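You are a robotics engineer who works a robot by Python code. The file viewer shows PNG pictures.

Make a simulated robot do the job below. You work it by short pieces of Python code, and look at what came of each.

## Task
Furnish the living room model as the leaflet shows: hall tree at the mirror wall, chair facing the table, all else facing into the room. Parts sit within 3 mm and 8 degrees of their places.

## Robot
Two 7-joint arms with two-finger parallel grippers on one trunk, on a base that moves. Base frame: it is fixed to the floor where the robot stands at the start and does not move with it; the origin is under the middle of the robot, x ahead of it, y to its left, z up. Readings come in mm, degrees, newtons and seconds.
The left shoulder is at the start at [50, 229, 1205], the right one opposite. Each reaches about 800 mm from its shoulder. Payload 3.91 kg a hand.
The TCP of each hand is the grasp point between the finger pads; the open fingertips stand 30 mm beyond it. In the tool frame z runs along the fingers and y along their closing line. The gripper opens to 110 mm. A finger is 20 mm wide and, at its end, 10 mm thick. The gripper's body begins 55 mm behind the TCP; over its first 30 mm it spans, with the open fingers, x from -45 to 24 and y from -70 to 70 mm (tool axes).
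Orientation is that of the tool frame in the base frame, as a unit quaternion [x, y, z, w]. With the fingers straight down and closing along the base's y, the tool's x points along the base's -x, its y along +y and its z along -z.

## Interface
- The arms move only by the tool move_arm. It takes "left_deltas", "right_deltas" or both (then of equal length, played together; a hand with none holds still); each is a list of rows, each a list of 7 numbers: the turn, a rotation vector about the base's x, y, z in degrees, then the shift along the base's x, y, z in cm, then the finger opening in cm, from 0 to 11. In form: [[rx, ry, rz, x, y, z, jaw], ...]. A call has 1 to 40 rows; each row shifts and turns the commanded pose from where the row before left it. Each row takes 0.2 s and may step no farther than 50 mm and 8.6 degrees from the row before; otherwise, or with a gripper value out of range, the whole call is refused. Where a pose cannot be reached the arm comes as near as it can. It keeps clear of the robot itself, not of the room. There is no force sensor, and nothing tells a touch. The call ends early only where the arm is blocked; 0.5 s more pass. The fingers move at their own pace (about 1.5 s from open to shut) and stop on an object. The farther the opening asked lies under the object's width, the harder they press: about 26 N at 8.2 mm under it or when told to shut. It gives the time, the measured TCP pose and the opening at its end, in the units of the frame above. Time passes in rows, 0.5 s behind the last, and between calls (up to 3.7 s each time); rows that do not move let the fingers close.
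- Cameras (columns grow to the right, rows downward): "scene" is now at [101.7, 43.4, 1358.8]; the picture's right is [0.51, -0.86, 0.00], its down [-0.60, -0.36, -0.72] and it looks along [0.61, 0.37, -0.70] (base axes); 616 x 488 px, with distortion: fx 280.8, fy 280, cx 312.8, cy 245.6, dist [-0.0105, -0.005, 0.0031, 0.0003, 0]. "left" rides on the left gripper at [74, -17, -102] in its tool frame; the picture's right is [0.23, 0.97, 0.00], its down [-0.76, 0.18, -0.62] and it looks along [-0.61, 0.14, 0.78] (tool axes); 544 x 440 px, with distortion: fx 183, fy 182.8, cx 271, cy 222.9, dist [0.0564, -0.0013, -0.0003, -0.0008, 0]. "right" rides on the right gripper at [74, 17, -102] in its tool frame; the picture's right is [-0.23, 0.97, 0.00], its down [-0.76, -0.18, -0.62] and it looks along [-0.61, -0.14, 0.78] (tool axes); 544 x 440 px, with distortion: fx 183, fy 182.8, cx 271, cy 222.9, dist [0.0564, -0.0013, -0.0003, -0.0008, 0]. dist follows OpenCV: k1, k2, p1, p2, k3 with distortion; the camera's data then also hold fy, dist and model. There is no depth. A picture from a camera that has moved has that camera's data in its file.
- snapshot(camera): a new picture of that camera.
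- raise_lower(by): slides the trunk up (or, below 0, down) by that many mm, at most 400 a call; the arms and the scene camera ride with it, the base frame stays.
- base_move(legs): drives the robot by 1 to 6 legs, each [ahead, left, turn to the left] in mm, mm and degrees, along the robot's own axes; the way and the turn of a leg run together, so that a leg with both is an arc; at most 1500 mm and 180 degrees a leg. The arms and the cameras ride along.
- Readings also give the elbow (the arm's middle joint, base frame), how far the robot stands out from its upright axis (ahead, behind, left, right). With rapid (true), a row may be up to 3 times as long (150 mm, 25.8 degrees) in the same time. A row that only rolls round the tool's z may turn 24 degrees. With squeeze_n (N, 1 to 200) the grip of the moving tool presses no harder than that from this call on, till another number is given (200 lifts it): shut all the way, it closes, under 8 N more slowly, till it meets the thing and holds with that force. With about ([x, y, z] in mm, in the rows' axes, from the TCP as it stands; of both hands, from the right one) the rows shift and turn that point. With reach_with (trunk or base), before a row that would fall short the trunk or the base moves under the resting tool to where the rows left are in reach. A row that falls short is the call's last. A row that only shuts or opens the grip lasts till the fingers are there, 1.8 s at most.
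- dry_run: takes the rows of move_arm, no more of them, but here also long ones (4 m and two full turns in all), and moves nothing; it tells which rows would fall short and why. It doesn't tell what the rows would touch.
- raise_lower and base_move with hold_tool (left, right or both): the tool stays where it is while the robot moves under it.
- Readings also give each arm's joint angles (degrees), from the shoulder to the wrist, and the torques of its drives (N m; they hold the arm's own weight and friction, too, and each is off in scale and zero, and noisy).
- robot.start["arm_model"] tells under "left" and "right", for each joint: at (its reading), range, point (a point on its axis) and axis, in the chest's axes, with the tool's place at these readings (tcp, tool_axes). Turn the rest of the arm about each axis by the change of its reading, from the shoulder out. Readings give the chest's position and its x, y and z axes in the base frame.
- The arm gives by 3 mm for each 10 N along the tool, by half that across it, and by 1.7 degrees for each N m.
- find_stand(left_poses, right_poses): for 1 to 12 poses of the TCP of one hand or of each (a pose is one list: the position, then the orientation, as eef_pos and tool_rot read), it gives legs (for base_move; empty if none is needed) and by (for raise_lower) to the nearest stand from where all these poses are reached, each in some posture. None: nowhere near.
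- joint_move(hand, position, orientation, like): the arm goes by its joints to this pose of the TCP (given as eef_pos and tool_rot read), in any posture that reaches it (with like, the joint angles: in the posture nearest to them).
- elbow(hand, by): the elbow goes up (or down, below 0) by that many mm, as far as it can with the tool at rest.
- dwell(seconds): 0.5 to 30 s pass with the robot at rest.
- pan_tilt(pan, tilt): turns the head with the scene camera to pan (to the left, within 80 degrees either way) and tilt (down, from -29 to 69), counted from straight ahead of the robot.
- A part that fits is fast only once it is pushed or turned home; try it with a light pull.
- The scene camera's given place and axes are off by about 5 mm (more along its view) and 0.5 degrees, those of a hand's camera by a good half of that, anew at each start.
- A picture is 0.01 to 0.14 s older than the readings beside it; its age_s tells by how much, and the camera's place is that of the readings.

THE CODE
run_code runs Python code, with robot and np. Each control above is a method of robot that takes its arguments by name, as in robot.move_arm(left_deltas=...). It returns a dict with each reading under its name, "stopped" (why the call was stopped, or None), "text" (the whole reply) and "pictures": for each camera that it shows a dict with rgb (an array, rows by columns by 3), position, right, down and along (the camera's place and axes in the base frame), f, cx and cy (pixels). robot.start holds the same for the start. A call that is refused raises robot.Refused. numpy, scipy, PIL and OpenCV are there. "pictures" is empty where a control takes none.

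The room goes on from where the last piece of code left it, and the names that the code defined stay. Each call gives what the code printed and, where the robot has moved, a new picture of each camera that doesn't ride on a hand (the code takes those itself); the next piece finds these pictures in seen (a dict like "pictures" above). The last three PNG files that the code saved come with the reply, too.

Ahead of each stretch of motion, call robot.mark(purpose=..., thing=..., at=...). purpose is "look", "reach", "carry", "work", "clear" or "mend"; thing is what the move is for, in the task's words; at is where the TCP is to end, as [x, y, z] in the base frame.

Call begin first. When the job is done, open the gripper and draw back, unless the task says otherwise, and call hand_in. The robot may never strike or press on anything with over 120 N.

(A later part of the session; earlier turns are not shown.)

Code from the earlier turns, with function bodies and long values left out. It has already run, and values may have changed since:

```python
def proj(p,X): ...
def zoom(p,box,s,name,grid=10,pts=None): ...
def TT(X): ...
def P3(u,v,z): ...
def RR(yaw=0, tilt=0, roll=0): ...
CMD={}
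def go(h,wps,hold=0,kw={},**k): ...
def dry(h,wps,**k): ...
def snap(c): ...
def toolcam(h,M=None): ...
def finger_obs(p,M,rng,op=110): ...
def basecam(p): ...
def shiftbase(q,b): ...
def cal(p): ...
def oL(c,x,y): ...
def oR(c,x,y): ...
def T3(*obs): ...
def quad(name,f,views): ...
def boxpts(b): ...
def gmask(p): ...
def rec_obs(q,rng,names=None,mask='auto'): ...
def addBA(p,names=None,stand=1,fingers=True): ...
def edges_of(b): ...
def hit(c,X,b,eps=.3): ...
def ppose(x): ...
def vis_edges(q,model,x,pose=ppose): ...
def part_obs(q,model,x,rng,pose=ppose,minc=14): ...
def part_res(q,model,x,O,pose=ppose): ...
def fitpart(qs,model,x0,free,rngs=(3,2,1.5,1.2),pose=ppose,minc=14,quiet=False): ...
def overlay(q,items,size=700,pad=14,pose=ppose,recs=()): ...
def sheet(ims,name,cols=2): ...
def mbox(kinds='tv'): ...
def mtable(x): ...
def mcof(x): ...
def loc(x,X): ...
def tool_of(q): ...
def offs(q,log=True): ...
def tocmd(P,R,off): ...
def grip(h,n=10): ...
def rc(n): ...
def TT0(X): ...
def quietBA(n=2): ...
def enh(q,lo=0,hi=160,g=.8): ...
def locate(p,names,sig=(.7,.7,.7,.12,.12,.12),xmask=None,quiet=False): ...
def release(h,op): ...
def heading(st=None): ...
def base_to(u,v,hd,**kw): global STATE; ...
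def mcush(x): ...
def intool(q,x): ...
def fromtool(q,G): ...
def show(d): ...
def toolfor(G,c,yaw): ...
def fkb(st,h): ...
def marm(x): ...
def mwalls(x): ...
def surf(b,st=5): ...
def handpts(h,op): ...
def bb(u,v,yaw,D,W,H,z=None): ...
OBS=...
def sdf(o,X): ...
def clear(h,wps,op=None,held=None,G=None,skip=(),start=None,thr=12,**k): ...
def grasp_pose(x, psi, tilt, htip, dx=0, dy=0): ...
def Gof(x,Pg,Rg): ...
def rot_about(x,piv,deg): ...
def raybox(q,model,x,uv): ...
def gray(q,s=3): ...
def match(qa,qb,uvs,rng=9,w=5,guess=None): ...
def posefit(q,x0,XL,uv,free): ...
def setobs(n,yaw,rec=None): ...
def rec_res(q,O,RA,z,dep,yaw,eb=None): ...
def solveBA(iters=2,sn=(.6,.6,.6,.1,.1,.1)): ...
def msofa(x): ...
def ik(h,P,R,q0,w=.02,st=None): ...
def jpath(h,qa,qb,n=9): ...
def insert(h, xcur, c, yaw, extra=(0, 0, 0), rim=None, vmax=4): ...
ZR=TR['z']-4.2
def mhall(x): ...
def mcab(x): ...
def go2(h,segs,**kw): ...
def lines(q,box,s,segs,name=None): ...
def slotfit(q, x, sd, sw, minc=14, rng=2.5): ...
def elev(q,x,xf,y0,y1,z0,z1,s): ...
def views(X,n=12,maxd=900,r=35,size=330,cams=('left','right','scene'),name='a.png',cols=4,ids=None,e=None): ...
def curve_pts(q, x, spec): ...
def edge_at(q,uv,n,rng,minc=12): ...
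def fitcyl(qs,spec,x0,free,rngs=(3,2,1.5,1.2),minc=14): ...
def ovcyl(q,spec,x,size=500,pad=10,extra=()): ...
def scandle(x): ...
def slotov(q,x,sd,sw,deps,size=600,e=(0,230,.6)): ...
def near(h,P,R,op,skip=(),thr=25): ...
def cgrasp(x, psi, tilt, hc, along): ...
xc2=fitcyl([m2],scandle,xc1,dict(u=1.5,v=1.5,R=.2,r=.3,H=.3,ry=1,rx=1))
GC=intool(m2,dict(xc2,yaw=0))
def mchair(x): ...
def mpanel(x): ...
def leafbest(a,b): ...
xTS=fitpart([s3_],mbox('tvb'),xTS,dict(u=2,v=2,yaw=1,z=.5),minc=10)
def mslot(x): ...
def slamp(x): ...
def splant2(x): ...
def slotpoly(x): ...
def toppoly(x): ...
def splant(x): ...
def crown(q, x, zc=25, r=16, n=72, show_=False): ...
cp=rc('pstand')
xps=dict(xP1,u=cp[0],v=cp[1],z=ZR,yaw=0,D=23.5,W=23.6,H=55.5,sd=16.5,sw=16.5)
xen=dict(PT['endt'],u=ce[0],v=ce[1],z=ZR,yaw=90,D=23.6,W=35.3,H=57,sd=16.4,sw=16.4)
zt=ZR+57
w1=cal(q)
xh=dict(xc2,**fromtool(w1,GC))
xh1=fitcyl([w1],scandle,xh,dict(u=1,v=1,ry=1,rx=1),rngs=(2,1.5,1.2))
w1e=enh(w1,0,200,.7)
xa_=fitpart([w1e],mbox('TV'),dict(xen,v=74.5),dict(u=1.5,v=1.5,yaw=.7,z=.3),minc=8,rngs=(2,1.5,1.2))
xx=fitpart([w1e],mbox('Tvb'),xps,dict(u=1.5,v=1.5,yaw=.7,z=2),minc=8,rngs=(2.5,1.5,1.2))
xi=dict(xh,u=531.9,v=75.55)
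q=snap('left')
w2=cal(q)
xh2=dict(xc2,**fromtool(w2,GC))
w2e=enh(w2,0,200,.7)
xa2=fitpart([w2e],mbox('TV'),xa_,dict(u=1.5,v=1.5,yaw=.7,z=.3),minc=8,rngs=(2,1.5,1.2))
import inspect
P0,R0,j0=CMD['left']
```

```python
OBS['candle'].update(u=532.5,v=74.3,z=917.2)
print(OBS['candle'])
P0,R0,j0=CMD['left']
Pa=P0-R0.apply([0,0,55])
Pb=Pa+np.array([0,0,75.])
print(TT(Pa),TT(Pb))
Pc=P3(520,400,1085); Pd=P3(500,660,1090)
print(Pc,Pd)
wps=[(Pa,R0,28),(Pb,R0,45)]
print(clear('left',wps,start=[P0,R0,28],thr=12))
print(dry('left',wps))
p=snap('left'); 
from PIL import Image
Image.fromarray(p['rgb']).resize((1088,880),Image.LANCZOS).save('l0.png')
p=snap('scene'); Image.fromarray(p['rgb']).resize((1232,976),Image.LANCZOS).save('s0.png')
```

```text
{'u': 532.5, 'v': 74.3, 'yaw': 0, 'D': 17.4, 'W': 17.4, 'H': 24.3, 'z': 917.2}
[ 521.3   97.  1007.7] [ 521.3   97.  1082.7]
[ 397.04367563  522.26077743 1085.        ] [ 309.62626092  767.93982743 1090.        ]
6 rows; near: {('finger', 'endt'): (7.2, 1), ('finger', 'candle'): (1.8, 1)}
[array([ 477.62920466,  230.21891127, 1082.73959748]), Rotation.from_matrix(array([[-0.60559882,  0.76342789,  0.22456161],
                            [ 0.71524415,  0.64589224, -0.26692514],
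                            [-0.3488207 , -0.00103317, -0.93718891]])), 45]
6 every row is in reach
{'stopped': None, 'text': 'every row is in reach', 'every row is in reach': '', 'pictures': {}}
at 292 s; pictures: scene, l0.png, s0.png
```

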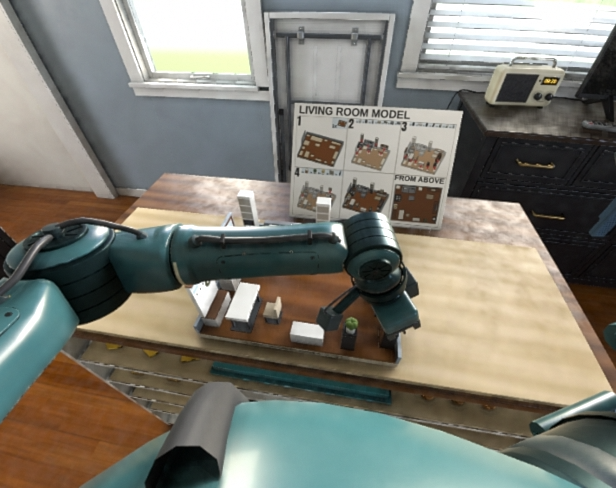

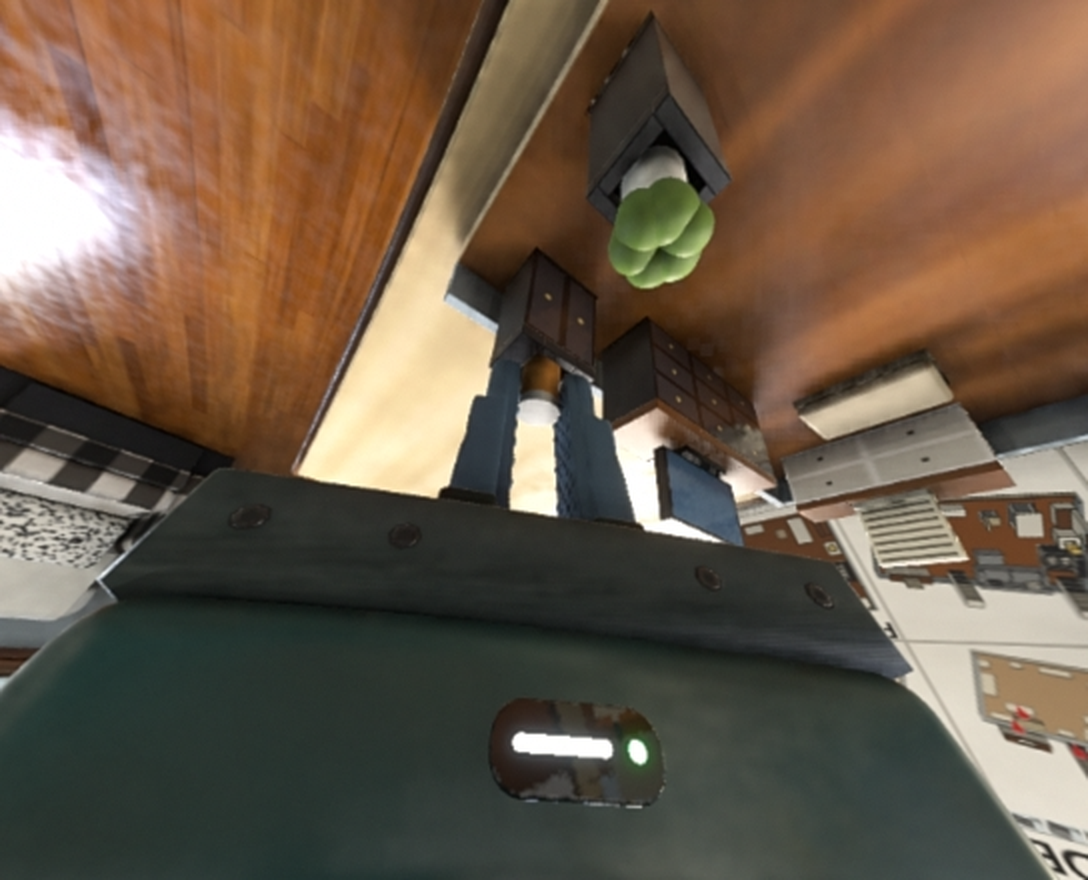

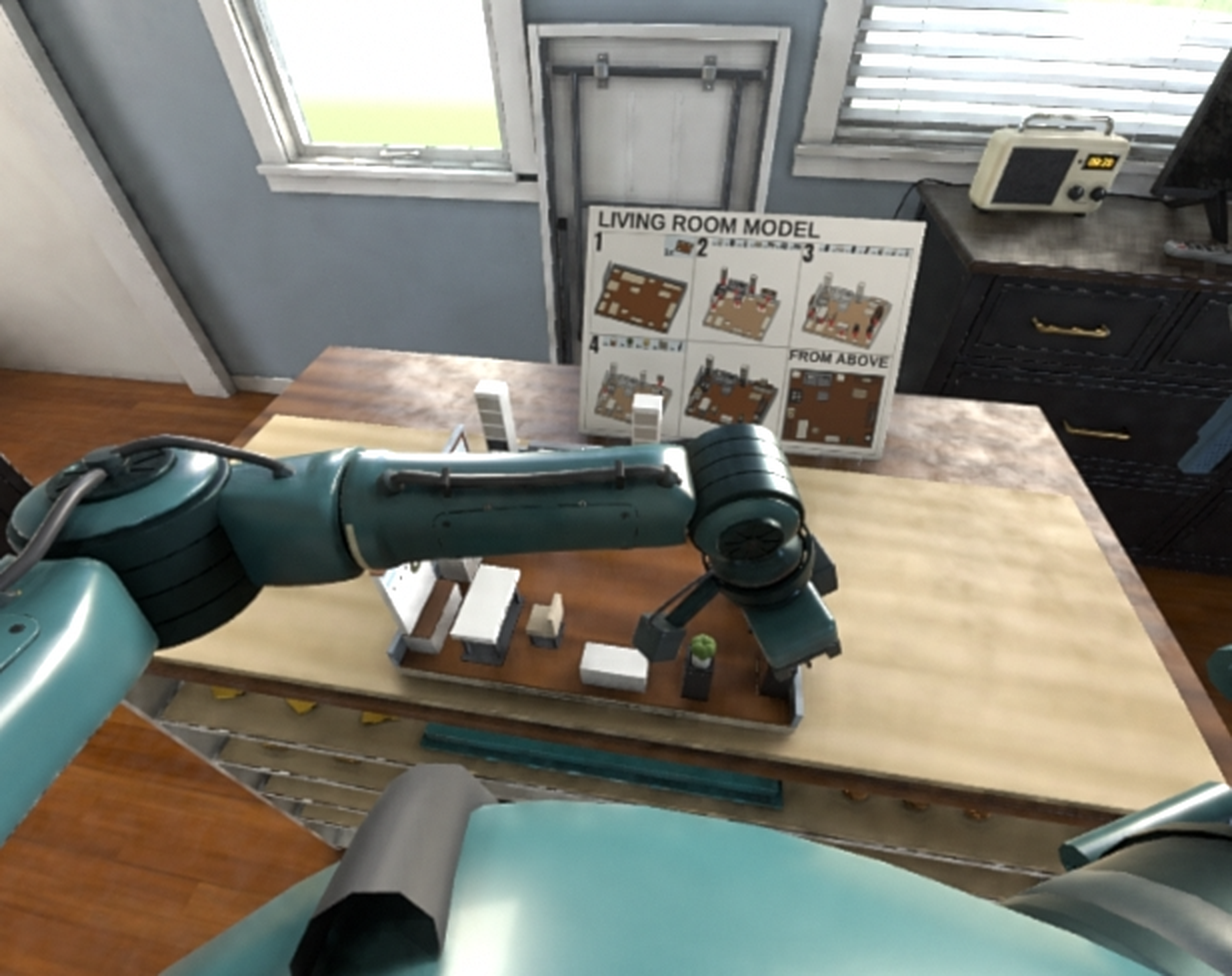

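```python
robot.mark(purpose='clear',thing='candle',at=list(map(float,Pa)))
r=release('left',28)
r=go('left',[(Pa,R0,28)])
print(r['text'] if isinstance(r,dict) else r)
pA=snap('left')
Image.fromarray(pA['rgb']).resize((1088,880),Image.LANCZOS).save('l0.png')
zoom(pA,(220,100,340,220),8,'l1.png')
```

```text
left cmd [529.3  79.6 956.2] [-6.493e+01  2.042e+01 -6.000e-02] | got [528.5  79.8 957. ] [-65.05  20.31  -0.22] open 27.3 q [78.8, -10.8, -93.2, 90.4, 75.0, -69.1, 12.0]
t 292.2 chest z 1202.6 stopped: None
left cmd [ 521.3   97.  1007.7] [-6.493e+01  2.042e+01 -6.000e-02] | got [ 520.1   99.3 1007.4] [-65.14  20.35  -0.31] open 27.3 q [83.1, -7.3, -87.7, 96.2, 79.1, -74.0, 13.4]
t 293.5 chest z 1202.6 stopped: None
clock: 293.5
left_eef_pos: [475.9, 232.1, 1007.4]
left_tool_rot: [0.416, 0.892, -0.077, 0.159]
left_opening: 27.3
left_joint angles: [83.1, -7.3, -87.7, 96.2, 79.1, -74.0, 13.4]
left_joint torques: [12.39, -0.91, 6.96, 0.34, 0.06, 0.24, -0.08]
left_elbow: [278.5, 540.3, 1167.6]
right_eef_pos: [660.4, -65.3, 1084.6]
right_tool_rot: [0.537, 0.844, 0.001, -0.002]
right_opening: 80.1
right_joint angles: [78.5, 112.1, -68.6, 111.7, -81.7, 98.3, -73.8]
right_joint torques: [1.56, 2.65, 5.44, -1.78, -0.09, -0.1, 0.06]
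right_elbow: [428.1, -247.6, 1229.2]
left joints allow a turn about the tool's z of: [180.0, -170.0]
trunk travel left (down, up): [-426.0, 77.0]
robot x, y, heading: [121.4, 181.9, 40.4]
stands out: [411.0, 295.0, 295.0, 589.0]
chest position: [121.1, 181.6, 1202.6]
chest axes: [[0.762, 0.6476, 0.0], [-0.6476, 0.762, 0.0], [0.0, 0.0, 1.0]]
head pan, tilt: [-15.9, 45.1]
at 293 s; pictures: scene, l0.png, l1.png
```

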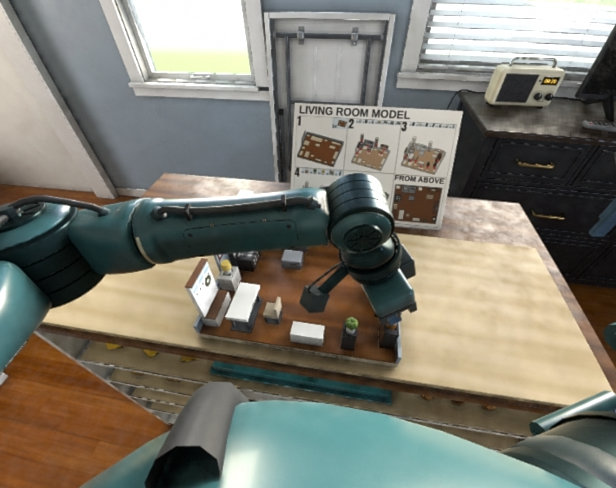

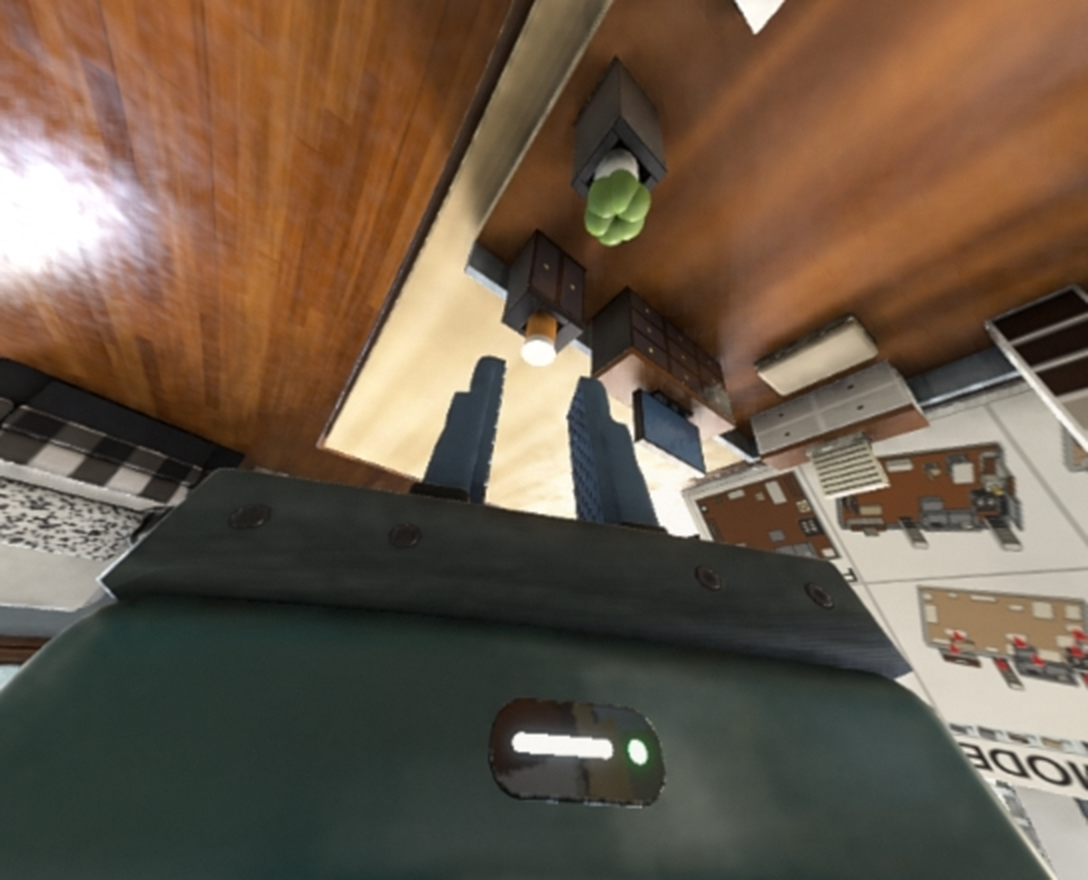

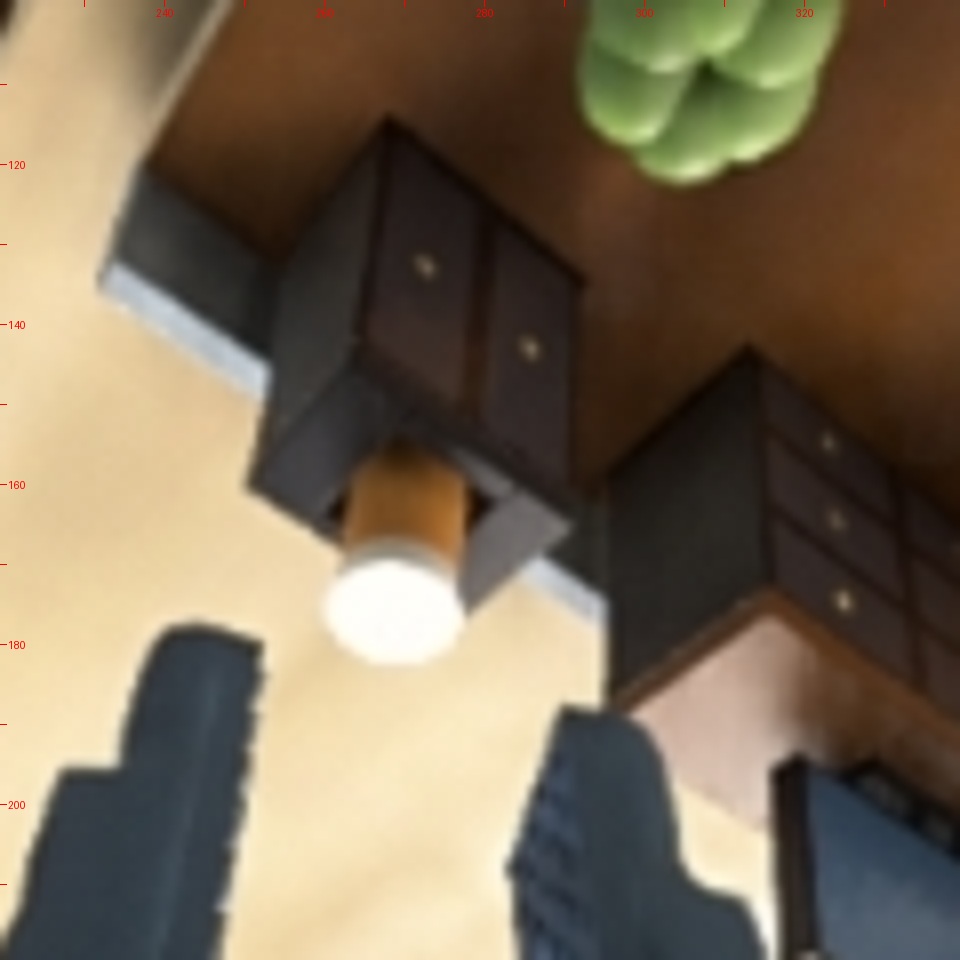

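```python
P1,R1,j1=CMD['left']
wps=[(P1+np.array([0,0,70.]),R1,45),(P3(510,400,1090),RR(-30,10),80),(P3(500,620,1090),RR(0,0),80)]
print(clear('left',wps,start=[P1,R1,28],thr=30))
print(dry('left',wps))
```

```text
17 rows; near: {}
[array([ 320.10564141,  729.33694431, 1090.        ]), Rotation.from_matrix(array([[-0.96507208, -0.26198451,  0.        ],
                            [-0.26198451,  0.96507208,  0.        ],
                            [-0.        ,  0.        , -1.        ]])), 80]
17 every row is in reach
{'stopped': None, 'text': 'every row is in reach', 'every row is in reach': '', 'pictures': {}}
at 293 s; pictures: scene
```

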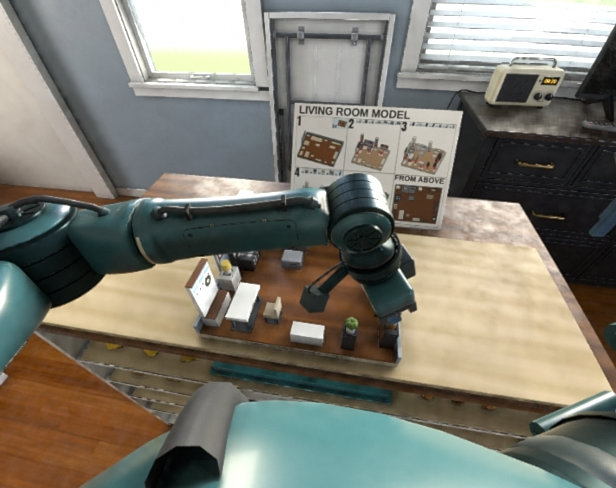

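```python
q=cal(pA)
import cv2
ang=np.linspace(0,2*np.pi,40)
pts=[]
for a in ang:
    pts.append(proj(q,P3(532.6+8.7*np.cos(a),74.2+8.7*np.sin(a),917.2+24.3)))
pts=np.array(pts).reshape(-1,2)
s=10; box=(240,125,300,195)
im=cv2.resize(pA['rgb'][box[1]:box[3],box[0]:box[2]],None,fx=s,fy=s,interpolation=cv2.INTER_CUBIC).copy()
for x,y in pts:
    cv2.circle(im,(int((x-box[0]+.5)*s),int((y-box[1]+.5)*s)),2,(255,0,0),-1)
Image.fromarray(im).save('l1.png')
print(pts.mean(0))
```

```text
[269.99820522 177.53669656]
at 293 s; pictures: l1.png
```

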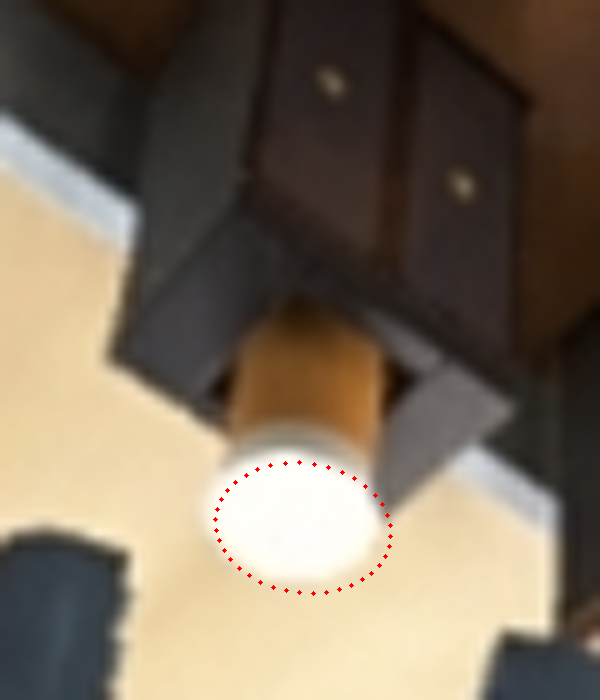

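```python
pA=snap('left'); q=cal(pA)
o=OBS['endt']; print(o)
def circ(u,v,z,r): return np.array([proj(q,P3(u+r*np.cos(a),v+r*np.sin(a),z)) for a in ang]).reshape(-1,2)
pts=circ(532.6,74.2,917.2+24.3,8.7)
s=10; box=(240,110,310,195)
im=cv2.resize(enh(pA['rgb']) if False else pA['rgb'][box[1]:box[3],box[0]:box[2]],None,fx=s,fy=s,interpolation=cv2.INTER_CUBIC).copy()
im=(255*(im/255.)**0.6).astype(np.uint8)
for x,y in pts:
    cv2.circle(im,(int((x-box[0]+.5)*s),int((y-box[1]+.5)*s)),2,(255,0,0),-1)
c,s_=np.cos(np.radians(o['yaw'])),np.sin(np.radians(o['yaw']))
for a in (-1,1):
  for b in (-1,1):
    for z in (o['z'],o['z']+o['H']):
        du,dv=a*o['D']/2,b*o['W']/2
        x,y=np.ravel(proj(q,P3(o['u']+c*du-s_*dv,o['v']+s_*du+c*dv,z)))
        cv2.circle(im,(int((x-box[0]+.5)*s),int((y-box[1]+.5)*s)),4,(0,255,0),-1)
Image.fromarray(im).save('l1.png')
```

```text
{'u': np.float64(532.7634376229018), 'v': np.float64(74.0974239447607), 'yaw': 90, 'D': 23.452399590542896, 'W': 35.22882476882067, 'H': 56.93773663210603, 'z': np.float64(864.2194605264949)}
at 293 s; pictures: l1.png
```

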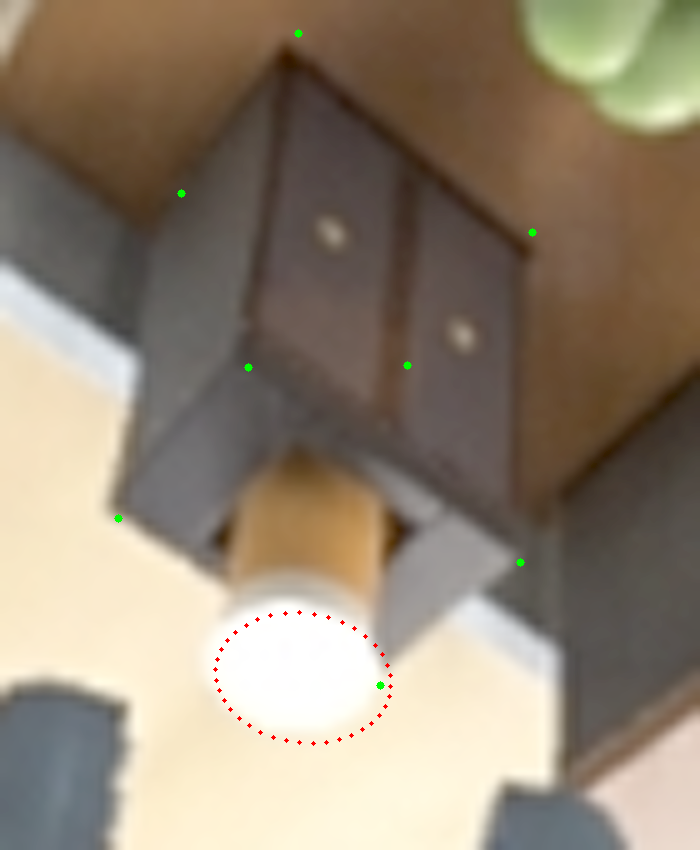

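```python
robot.mark(purpose='clear',thing='candle',at=list(map(float,wps[-1][0])))
r=go('left',wps)
pS=snap('scene'); pL=snap('left'); pR=snap('right')
zoom(pS,(170,170,430,380),5,'s1.png')
Image.fromarray(pL['rgb']).resize((1088,880),Image.LANCZOS).save('l0.png')
Image.fromarray(pR['rgb']).resize((1088,880),Image.LANCZOS).save('r0.png')
```

```text
Traceback (most recent call last):
  File "code14", line 56, in go
    return send({h:rows},{h:e},**kw)
  File "code14", line 49, in send
    report(r,rows.keys())
    ~~~~~~^^^^^^^^^^^^^^^
  File "code14", line 39, in report
    print(h,'cmd',TT(CMD[h][0]),eul(CMD[h][1]),'| got',TT(r[h+'_eef_pos']),eul(Rot.from_quat(r[h+'_tool_rot'])),'open',r[h+'_opening'],'q',r[h+'_joint angles'])
                  ~~^^^^^^^^^^^
  File "code12", line 2, in TT
    def TT(X): X=np.array(X);return np.r_[B2T(X[0],X[1]),X[2]].round(1)
                                    ~~~~~^^^^^^^^^^^^^^^^^^^^^
ValueError: all the input arrays must have same number of dimensions, but the array at index 0 has 2 dimension(s) and the array at index 1 has 1 dimension(s)
at 297 s; pictures: scene
```

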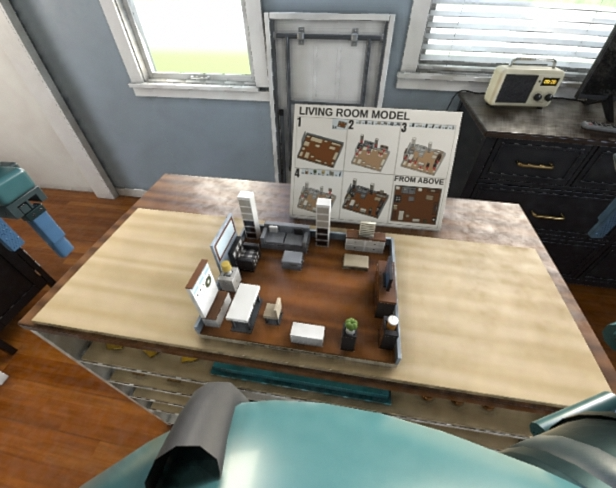

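```python
pS=snap('scene'); pL=snap('left'); pR=snap('right')
def zz(p,box,s,name,g=0.8):
    im=cv2.resize(p['rgb'][box[1]:box[3],box[0]:box[2]],None,fx=s,fy=s,interpolation=cv2.INTER_CUBIC)
    Image.fromarray((255*(im/255.)**g).astype(np.uint8)).save(name)
zz(pS,(175,175,425,380),6,'s1.png')
zz(pS,(285,95,470,235),7,'s2.png')
Image.fromarray(np.hstack([pL['rgb'],pR['rgb']])).resize((1632,660),Image.LANCZOS).save('l0.png')
print(CMD)
```

```text
{'left': [array([ 320.10564141,  729.33694431, 1090.        ]), Rotation.from_matrix(array([[-0.96507208, -0.26198451,  0.        ],
                            [-0.26198451,  0.96507208,  0.        ],
                            [-0.        ,  0.        , -1.        ]])), 80], 'right': [array([ 658.60112604,  -59.53618039, 1085.        ]), Rotation.from_matrix(array([[-0.42558739,  0.90491733,  0.        ],
                            [ 0.90491733,  0.42558739,  0.        ],
                            [ 0.        ,  0.        , -1.        ]])), 80]}
at 297 s; pictures: s1.png, s2.png, l0.png
```

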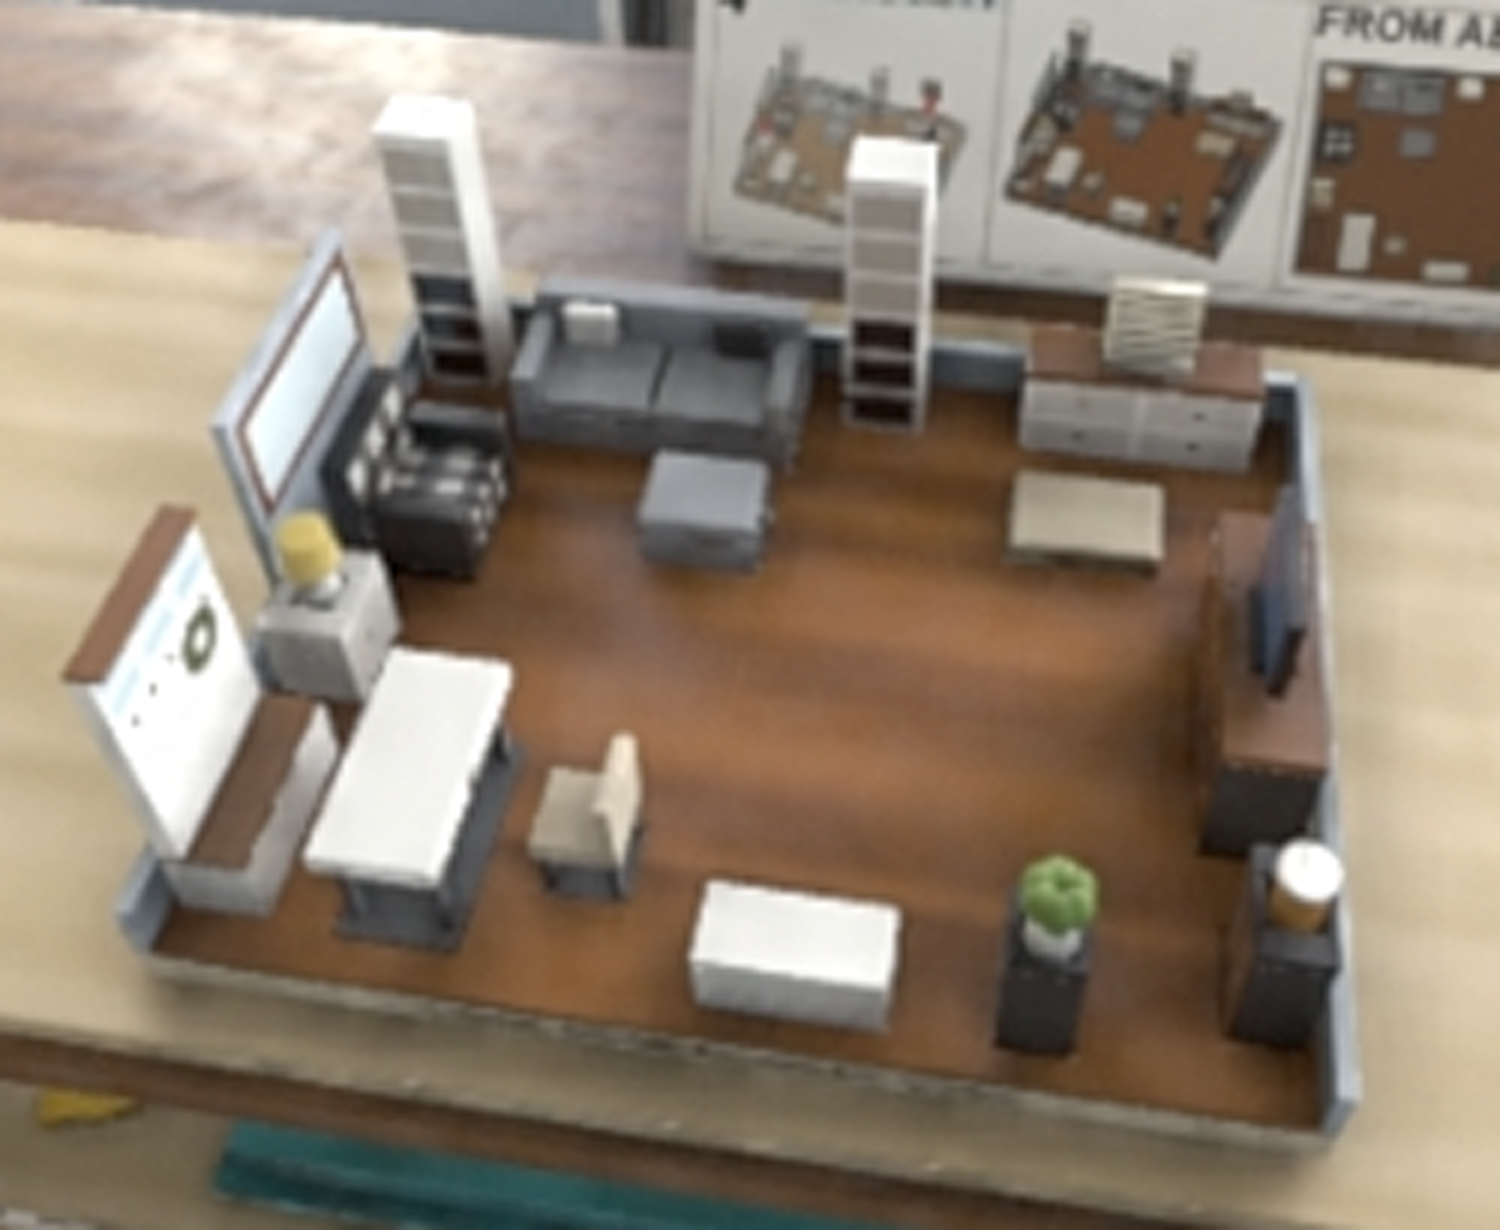

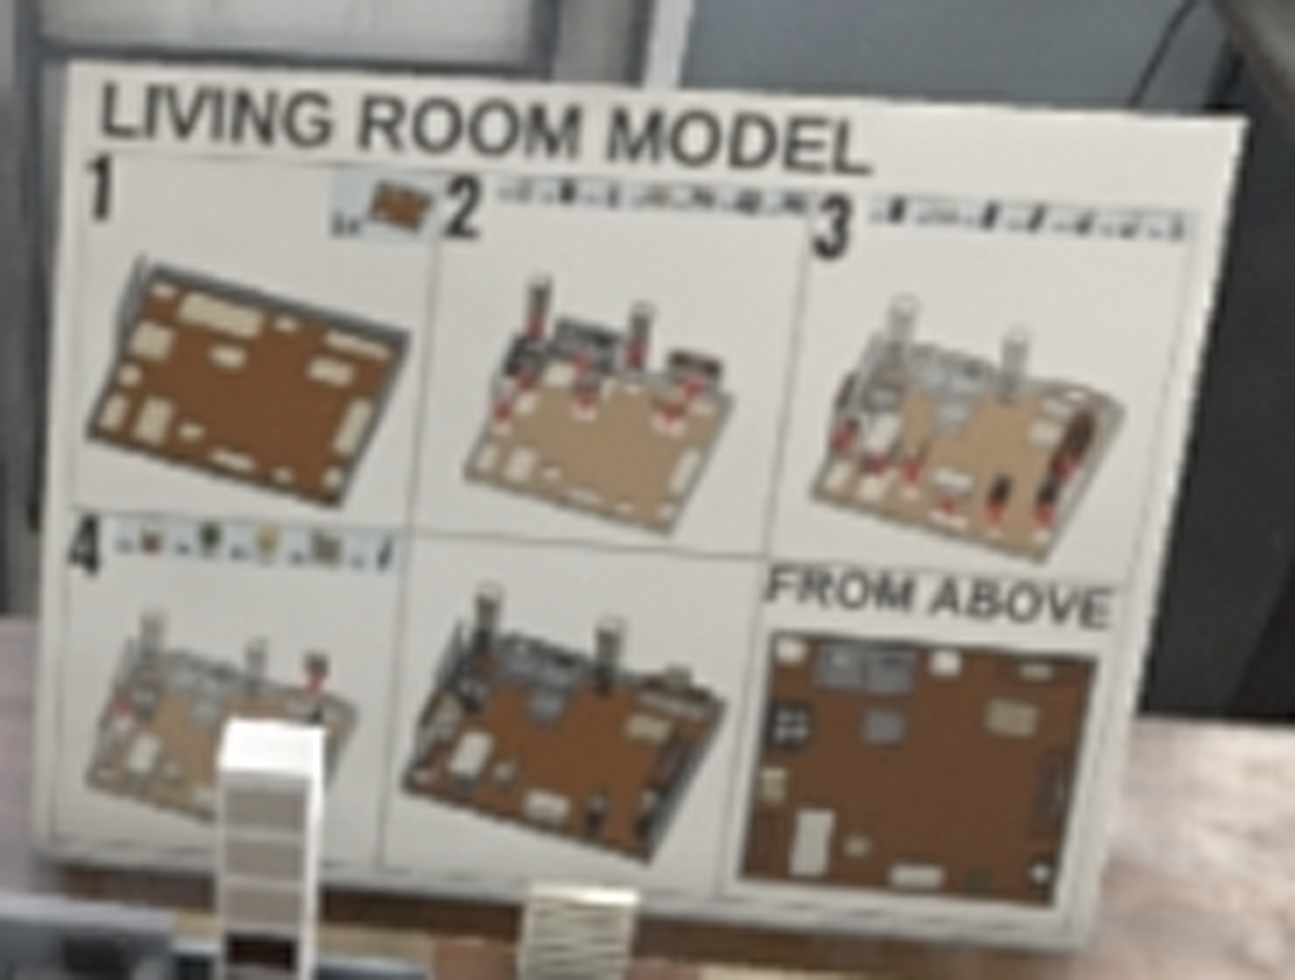

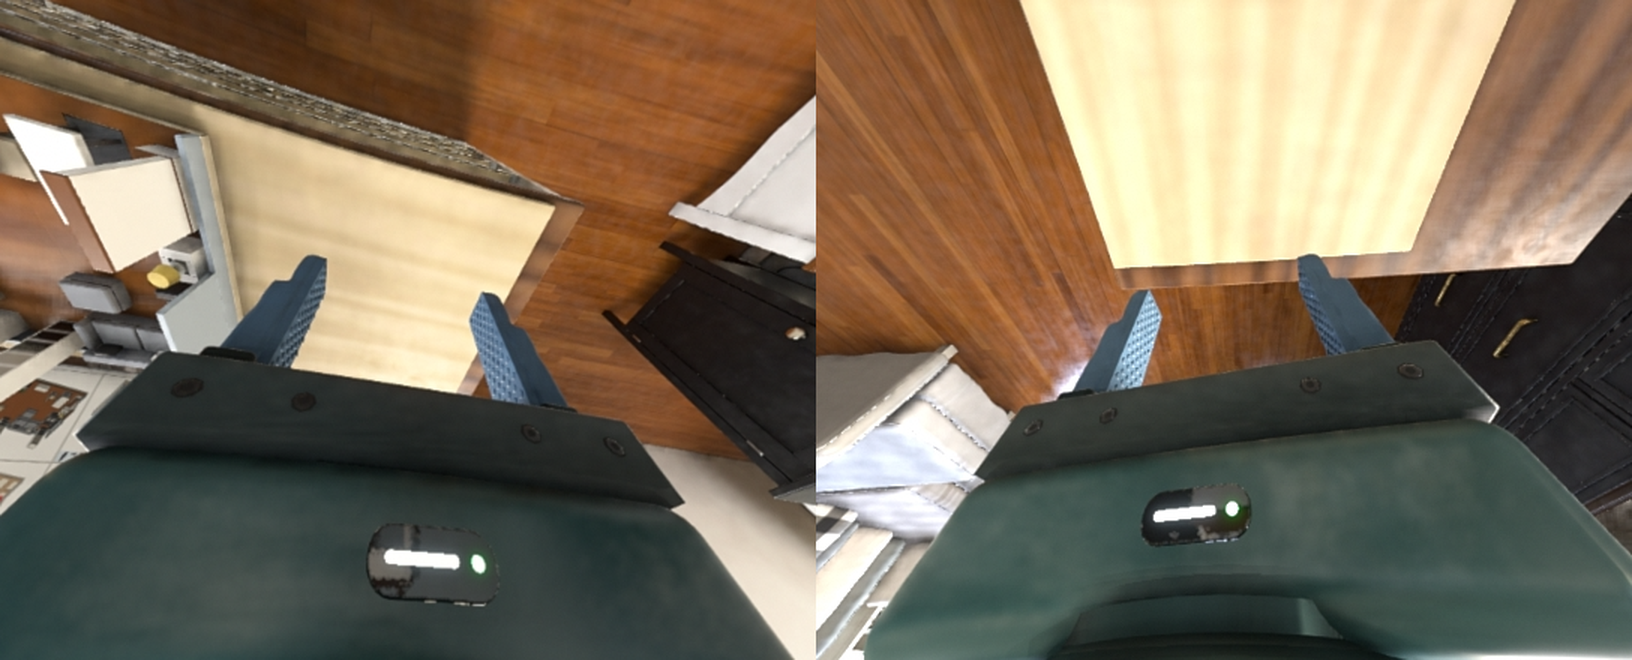

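```python
q=cal(pS)
s=6; box=(175,175,425,380)
im=cv2.resize(pS['rgb'][box[1]:box[3],box[0]:box[2]],None,fx=s,fy=s,interpolation=cv2.INTER_CUBIC)
im=(255*(im/255.)**0.8).astype(np.uint8).copy()
for k,o in OBS.items():
    if k in ('mat','floor','wallL','wallR','wallB','mirror','leaflet'): continue
    c_,s_=np.cos(np.radians(o['yaw'])),np.sin(np.radians(o['yaw']))
    for z,col in ((o['z'],(0,255,255)),(o['z']+o['H'],(255,0,0))):
        pp=[]
        for a_,b_ in ((-1,-1),(-1,1),(1,1),(1,-1)):
            du,dv=a_*o['D']/2,b_*o['W']/2
            x,y=np.ravel(proj(q,P3(o['u']+c_*du-s_*dv,o['v']+s_*du+c_*dv,z)))
            pp.append(((x-box[0]+.5)*s,(y-box[1]+.5)*s))
        cv2.polylines(im,[np.array(pp).round().astype(np.int32)],True,col,1,cv2.LINE_AA)
Image.fromarray(im).save('s1.png')
```

```text
at 297 s; pictures: s1.png
```

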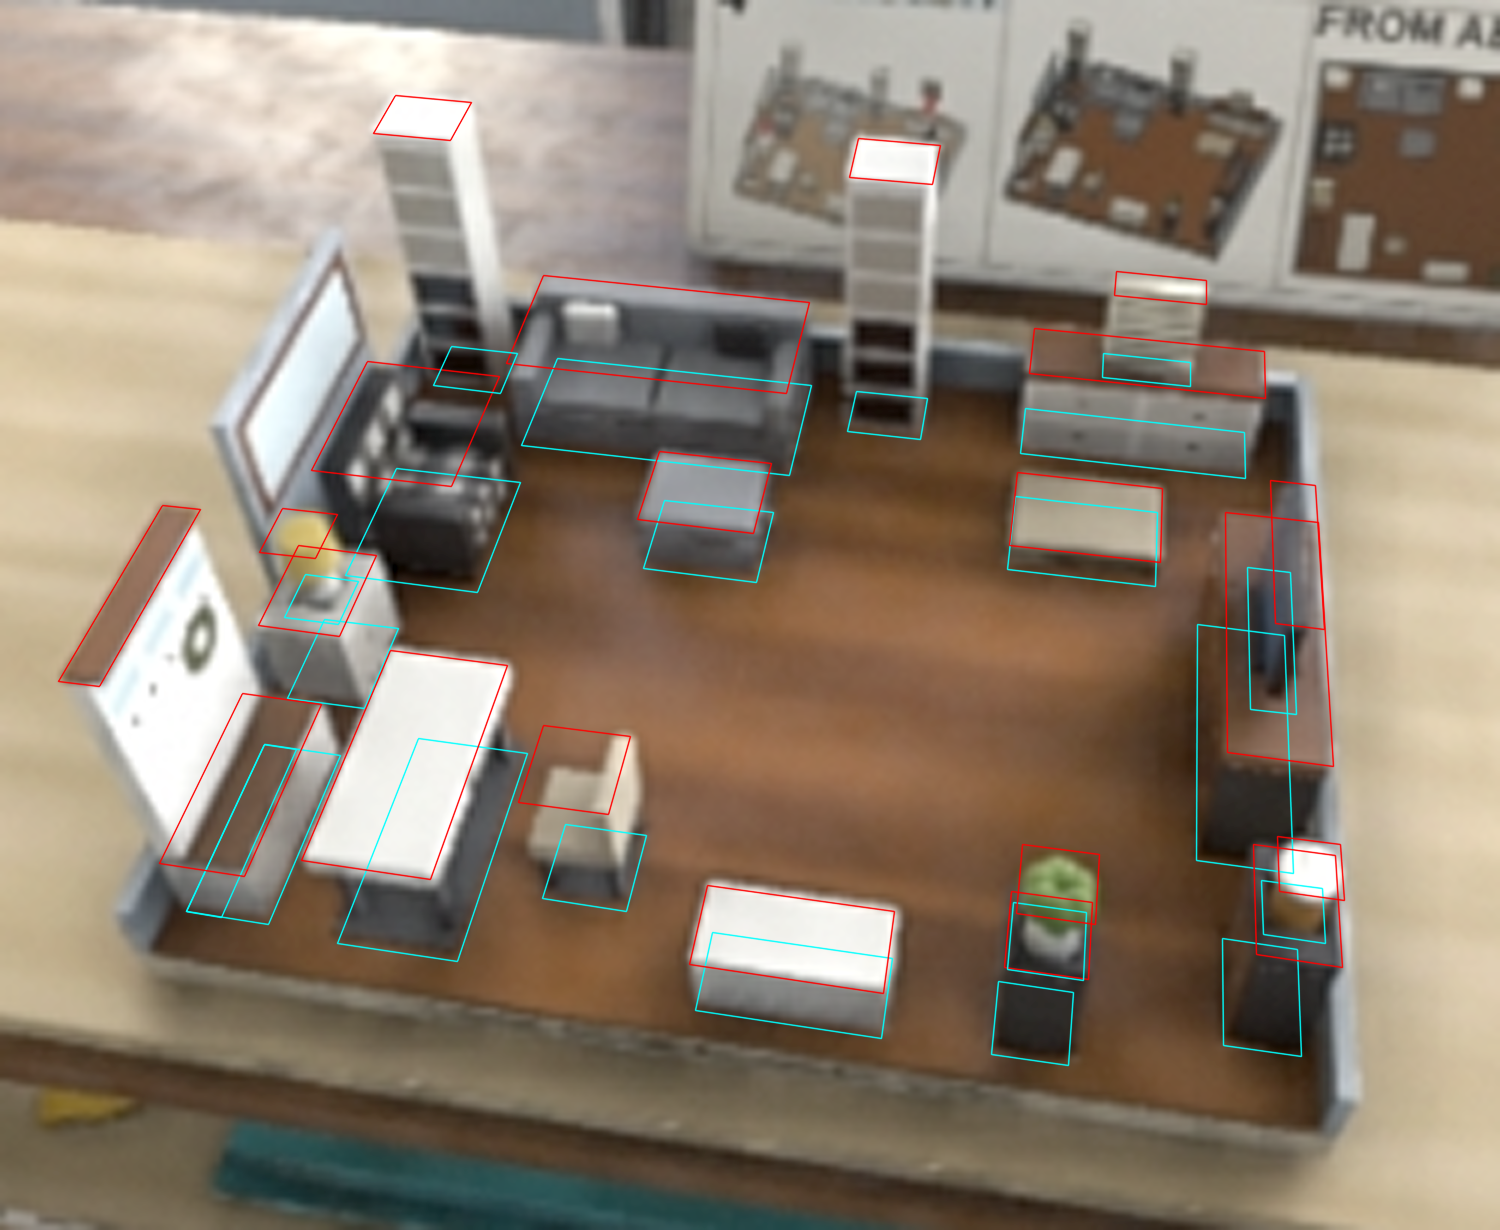

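Request:
hand_in()

```text
Handed in.
```

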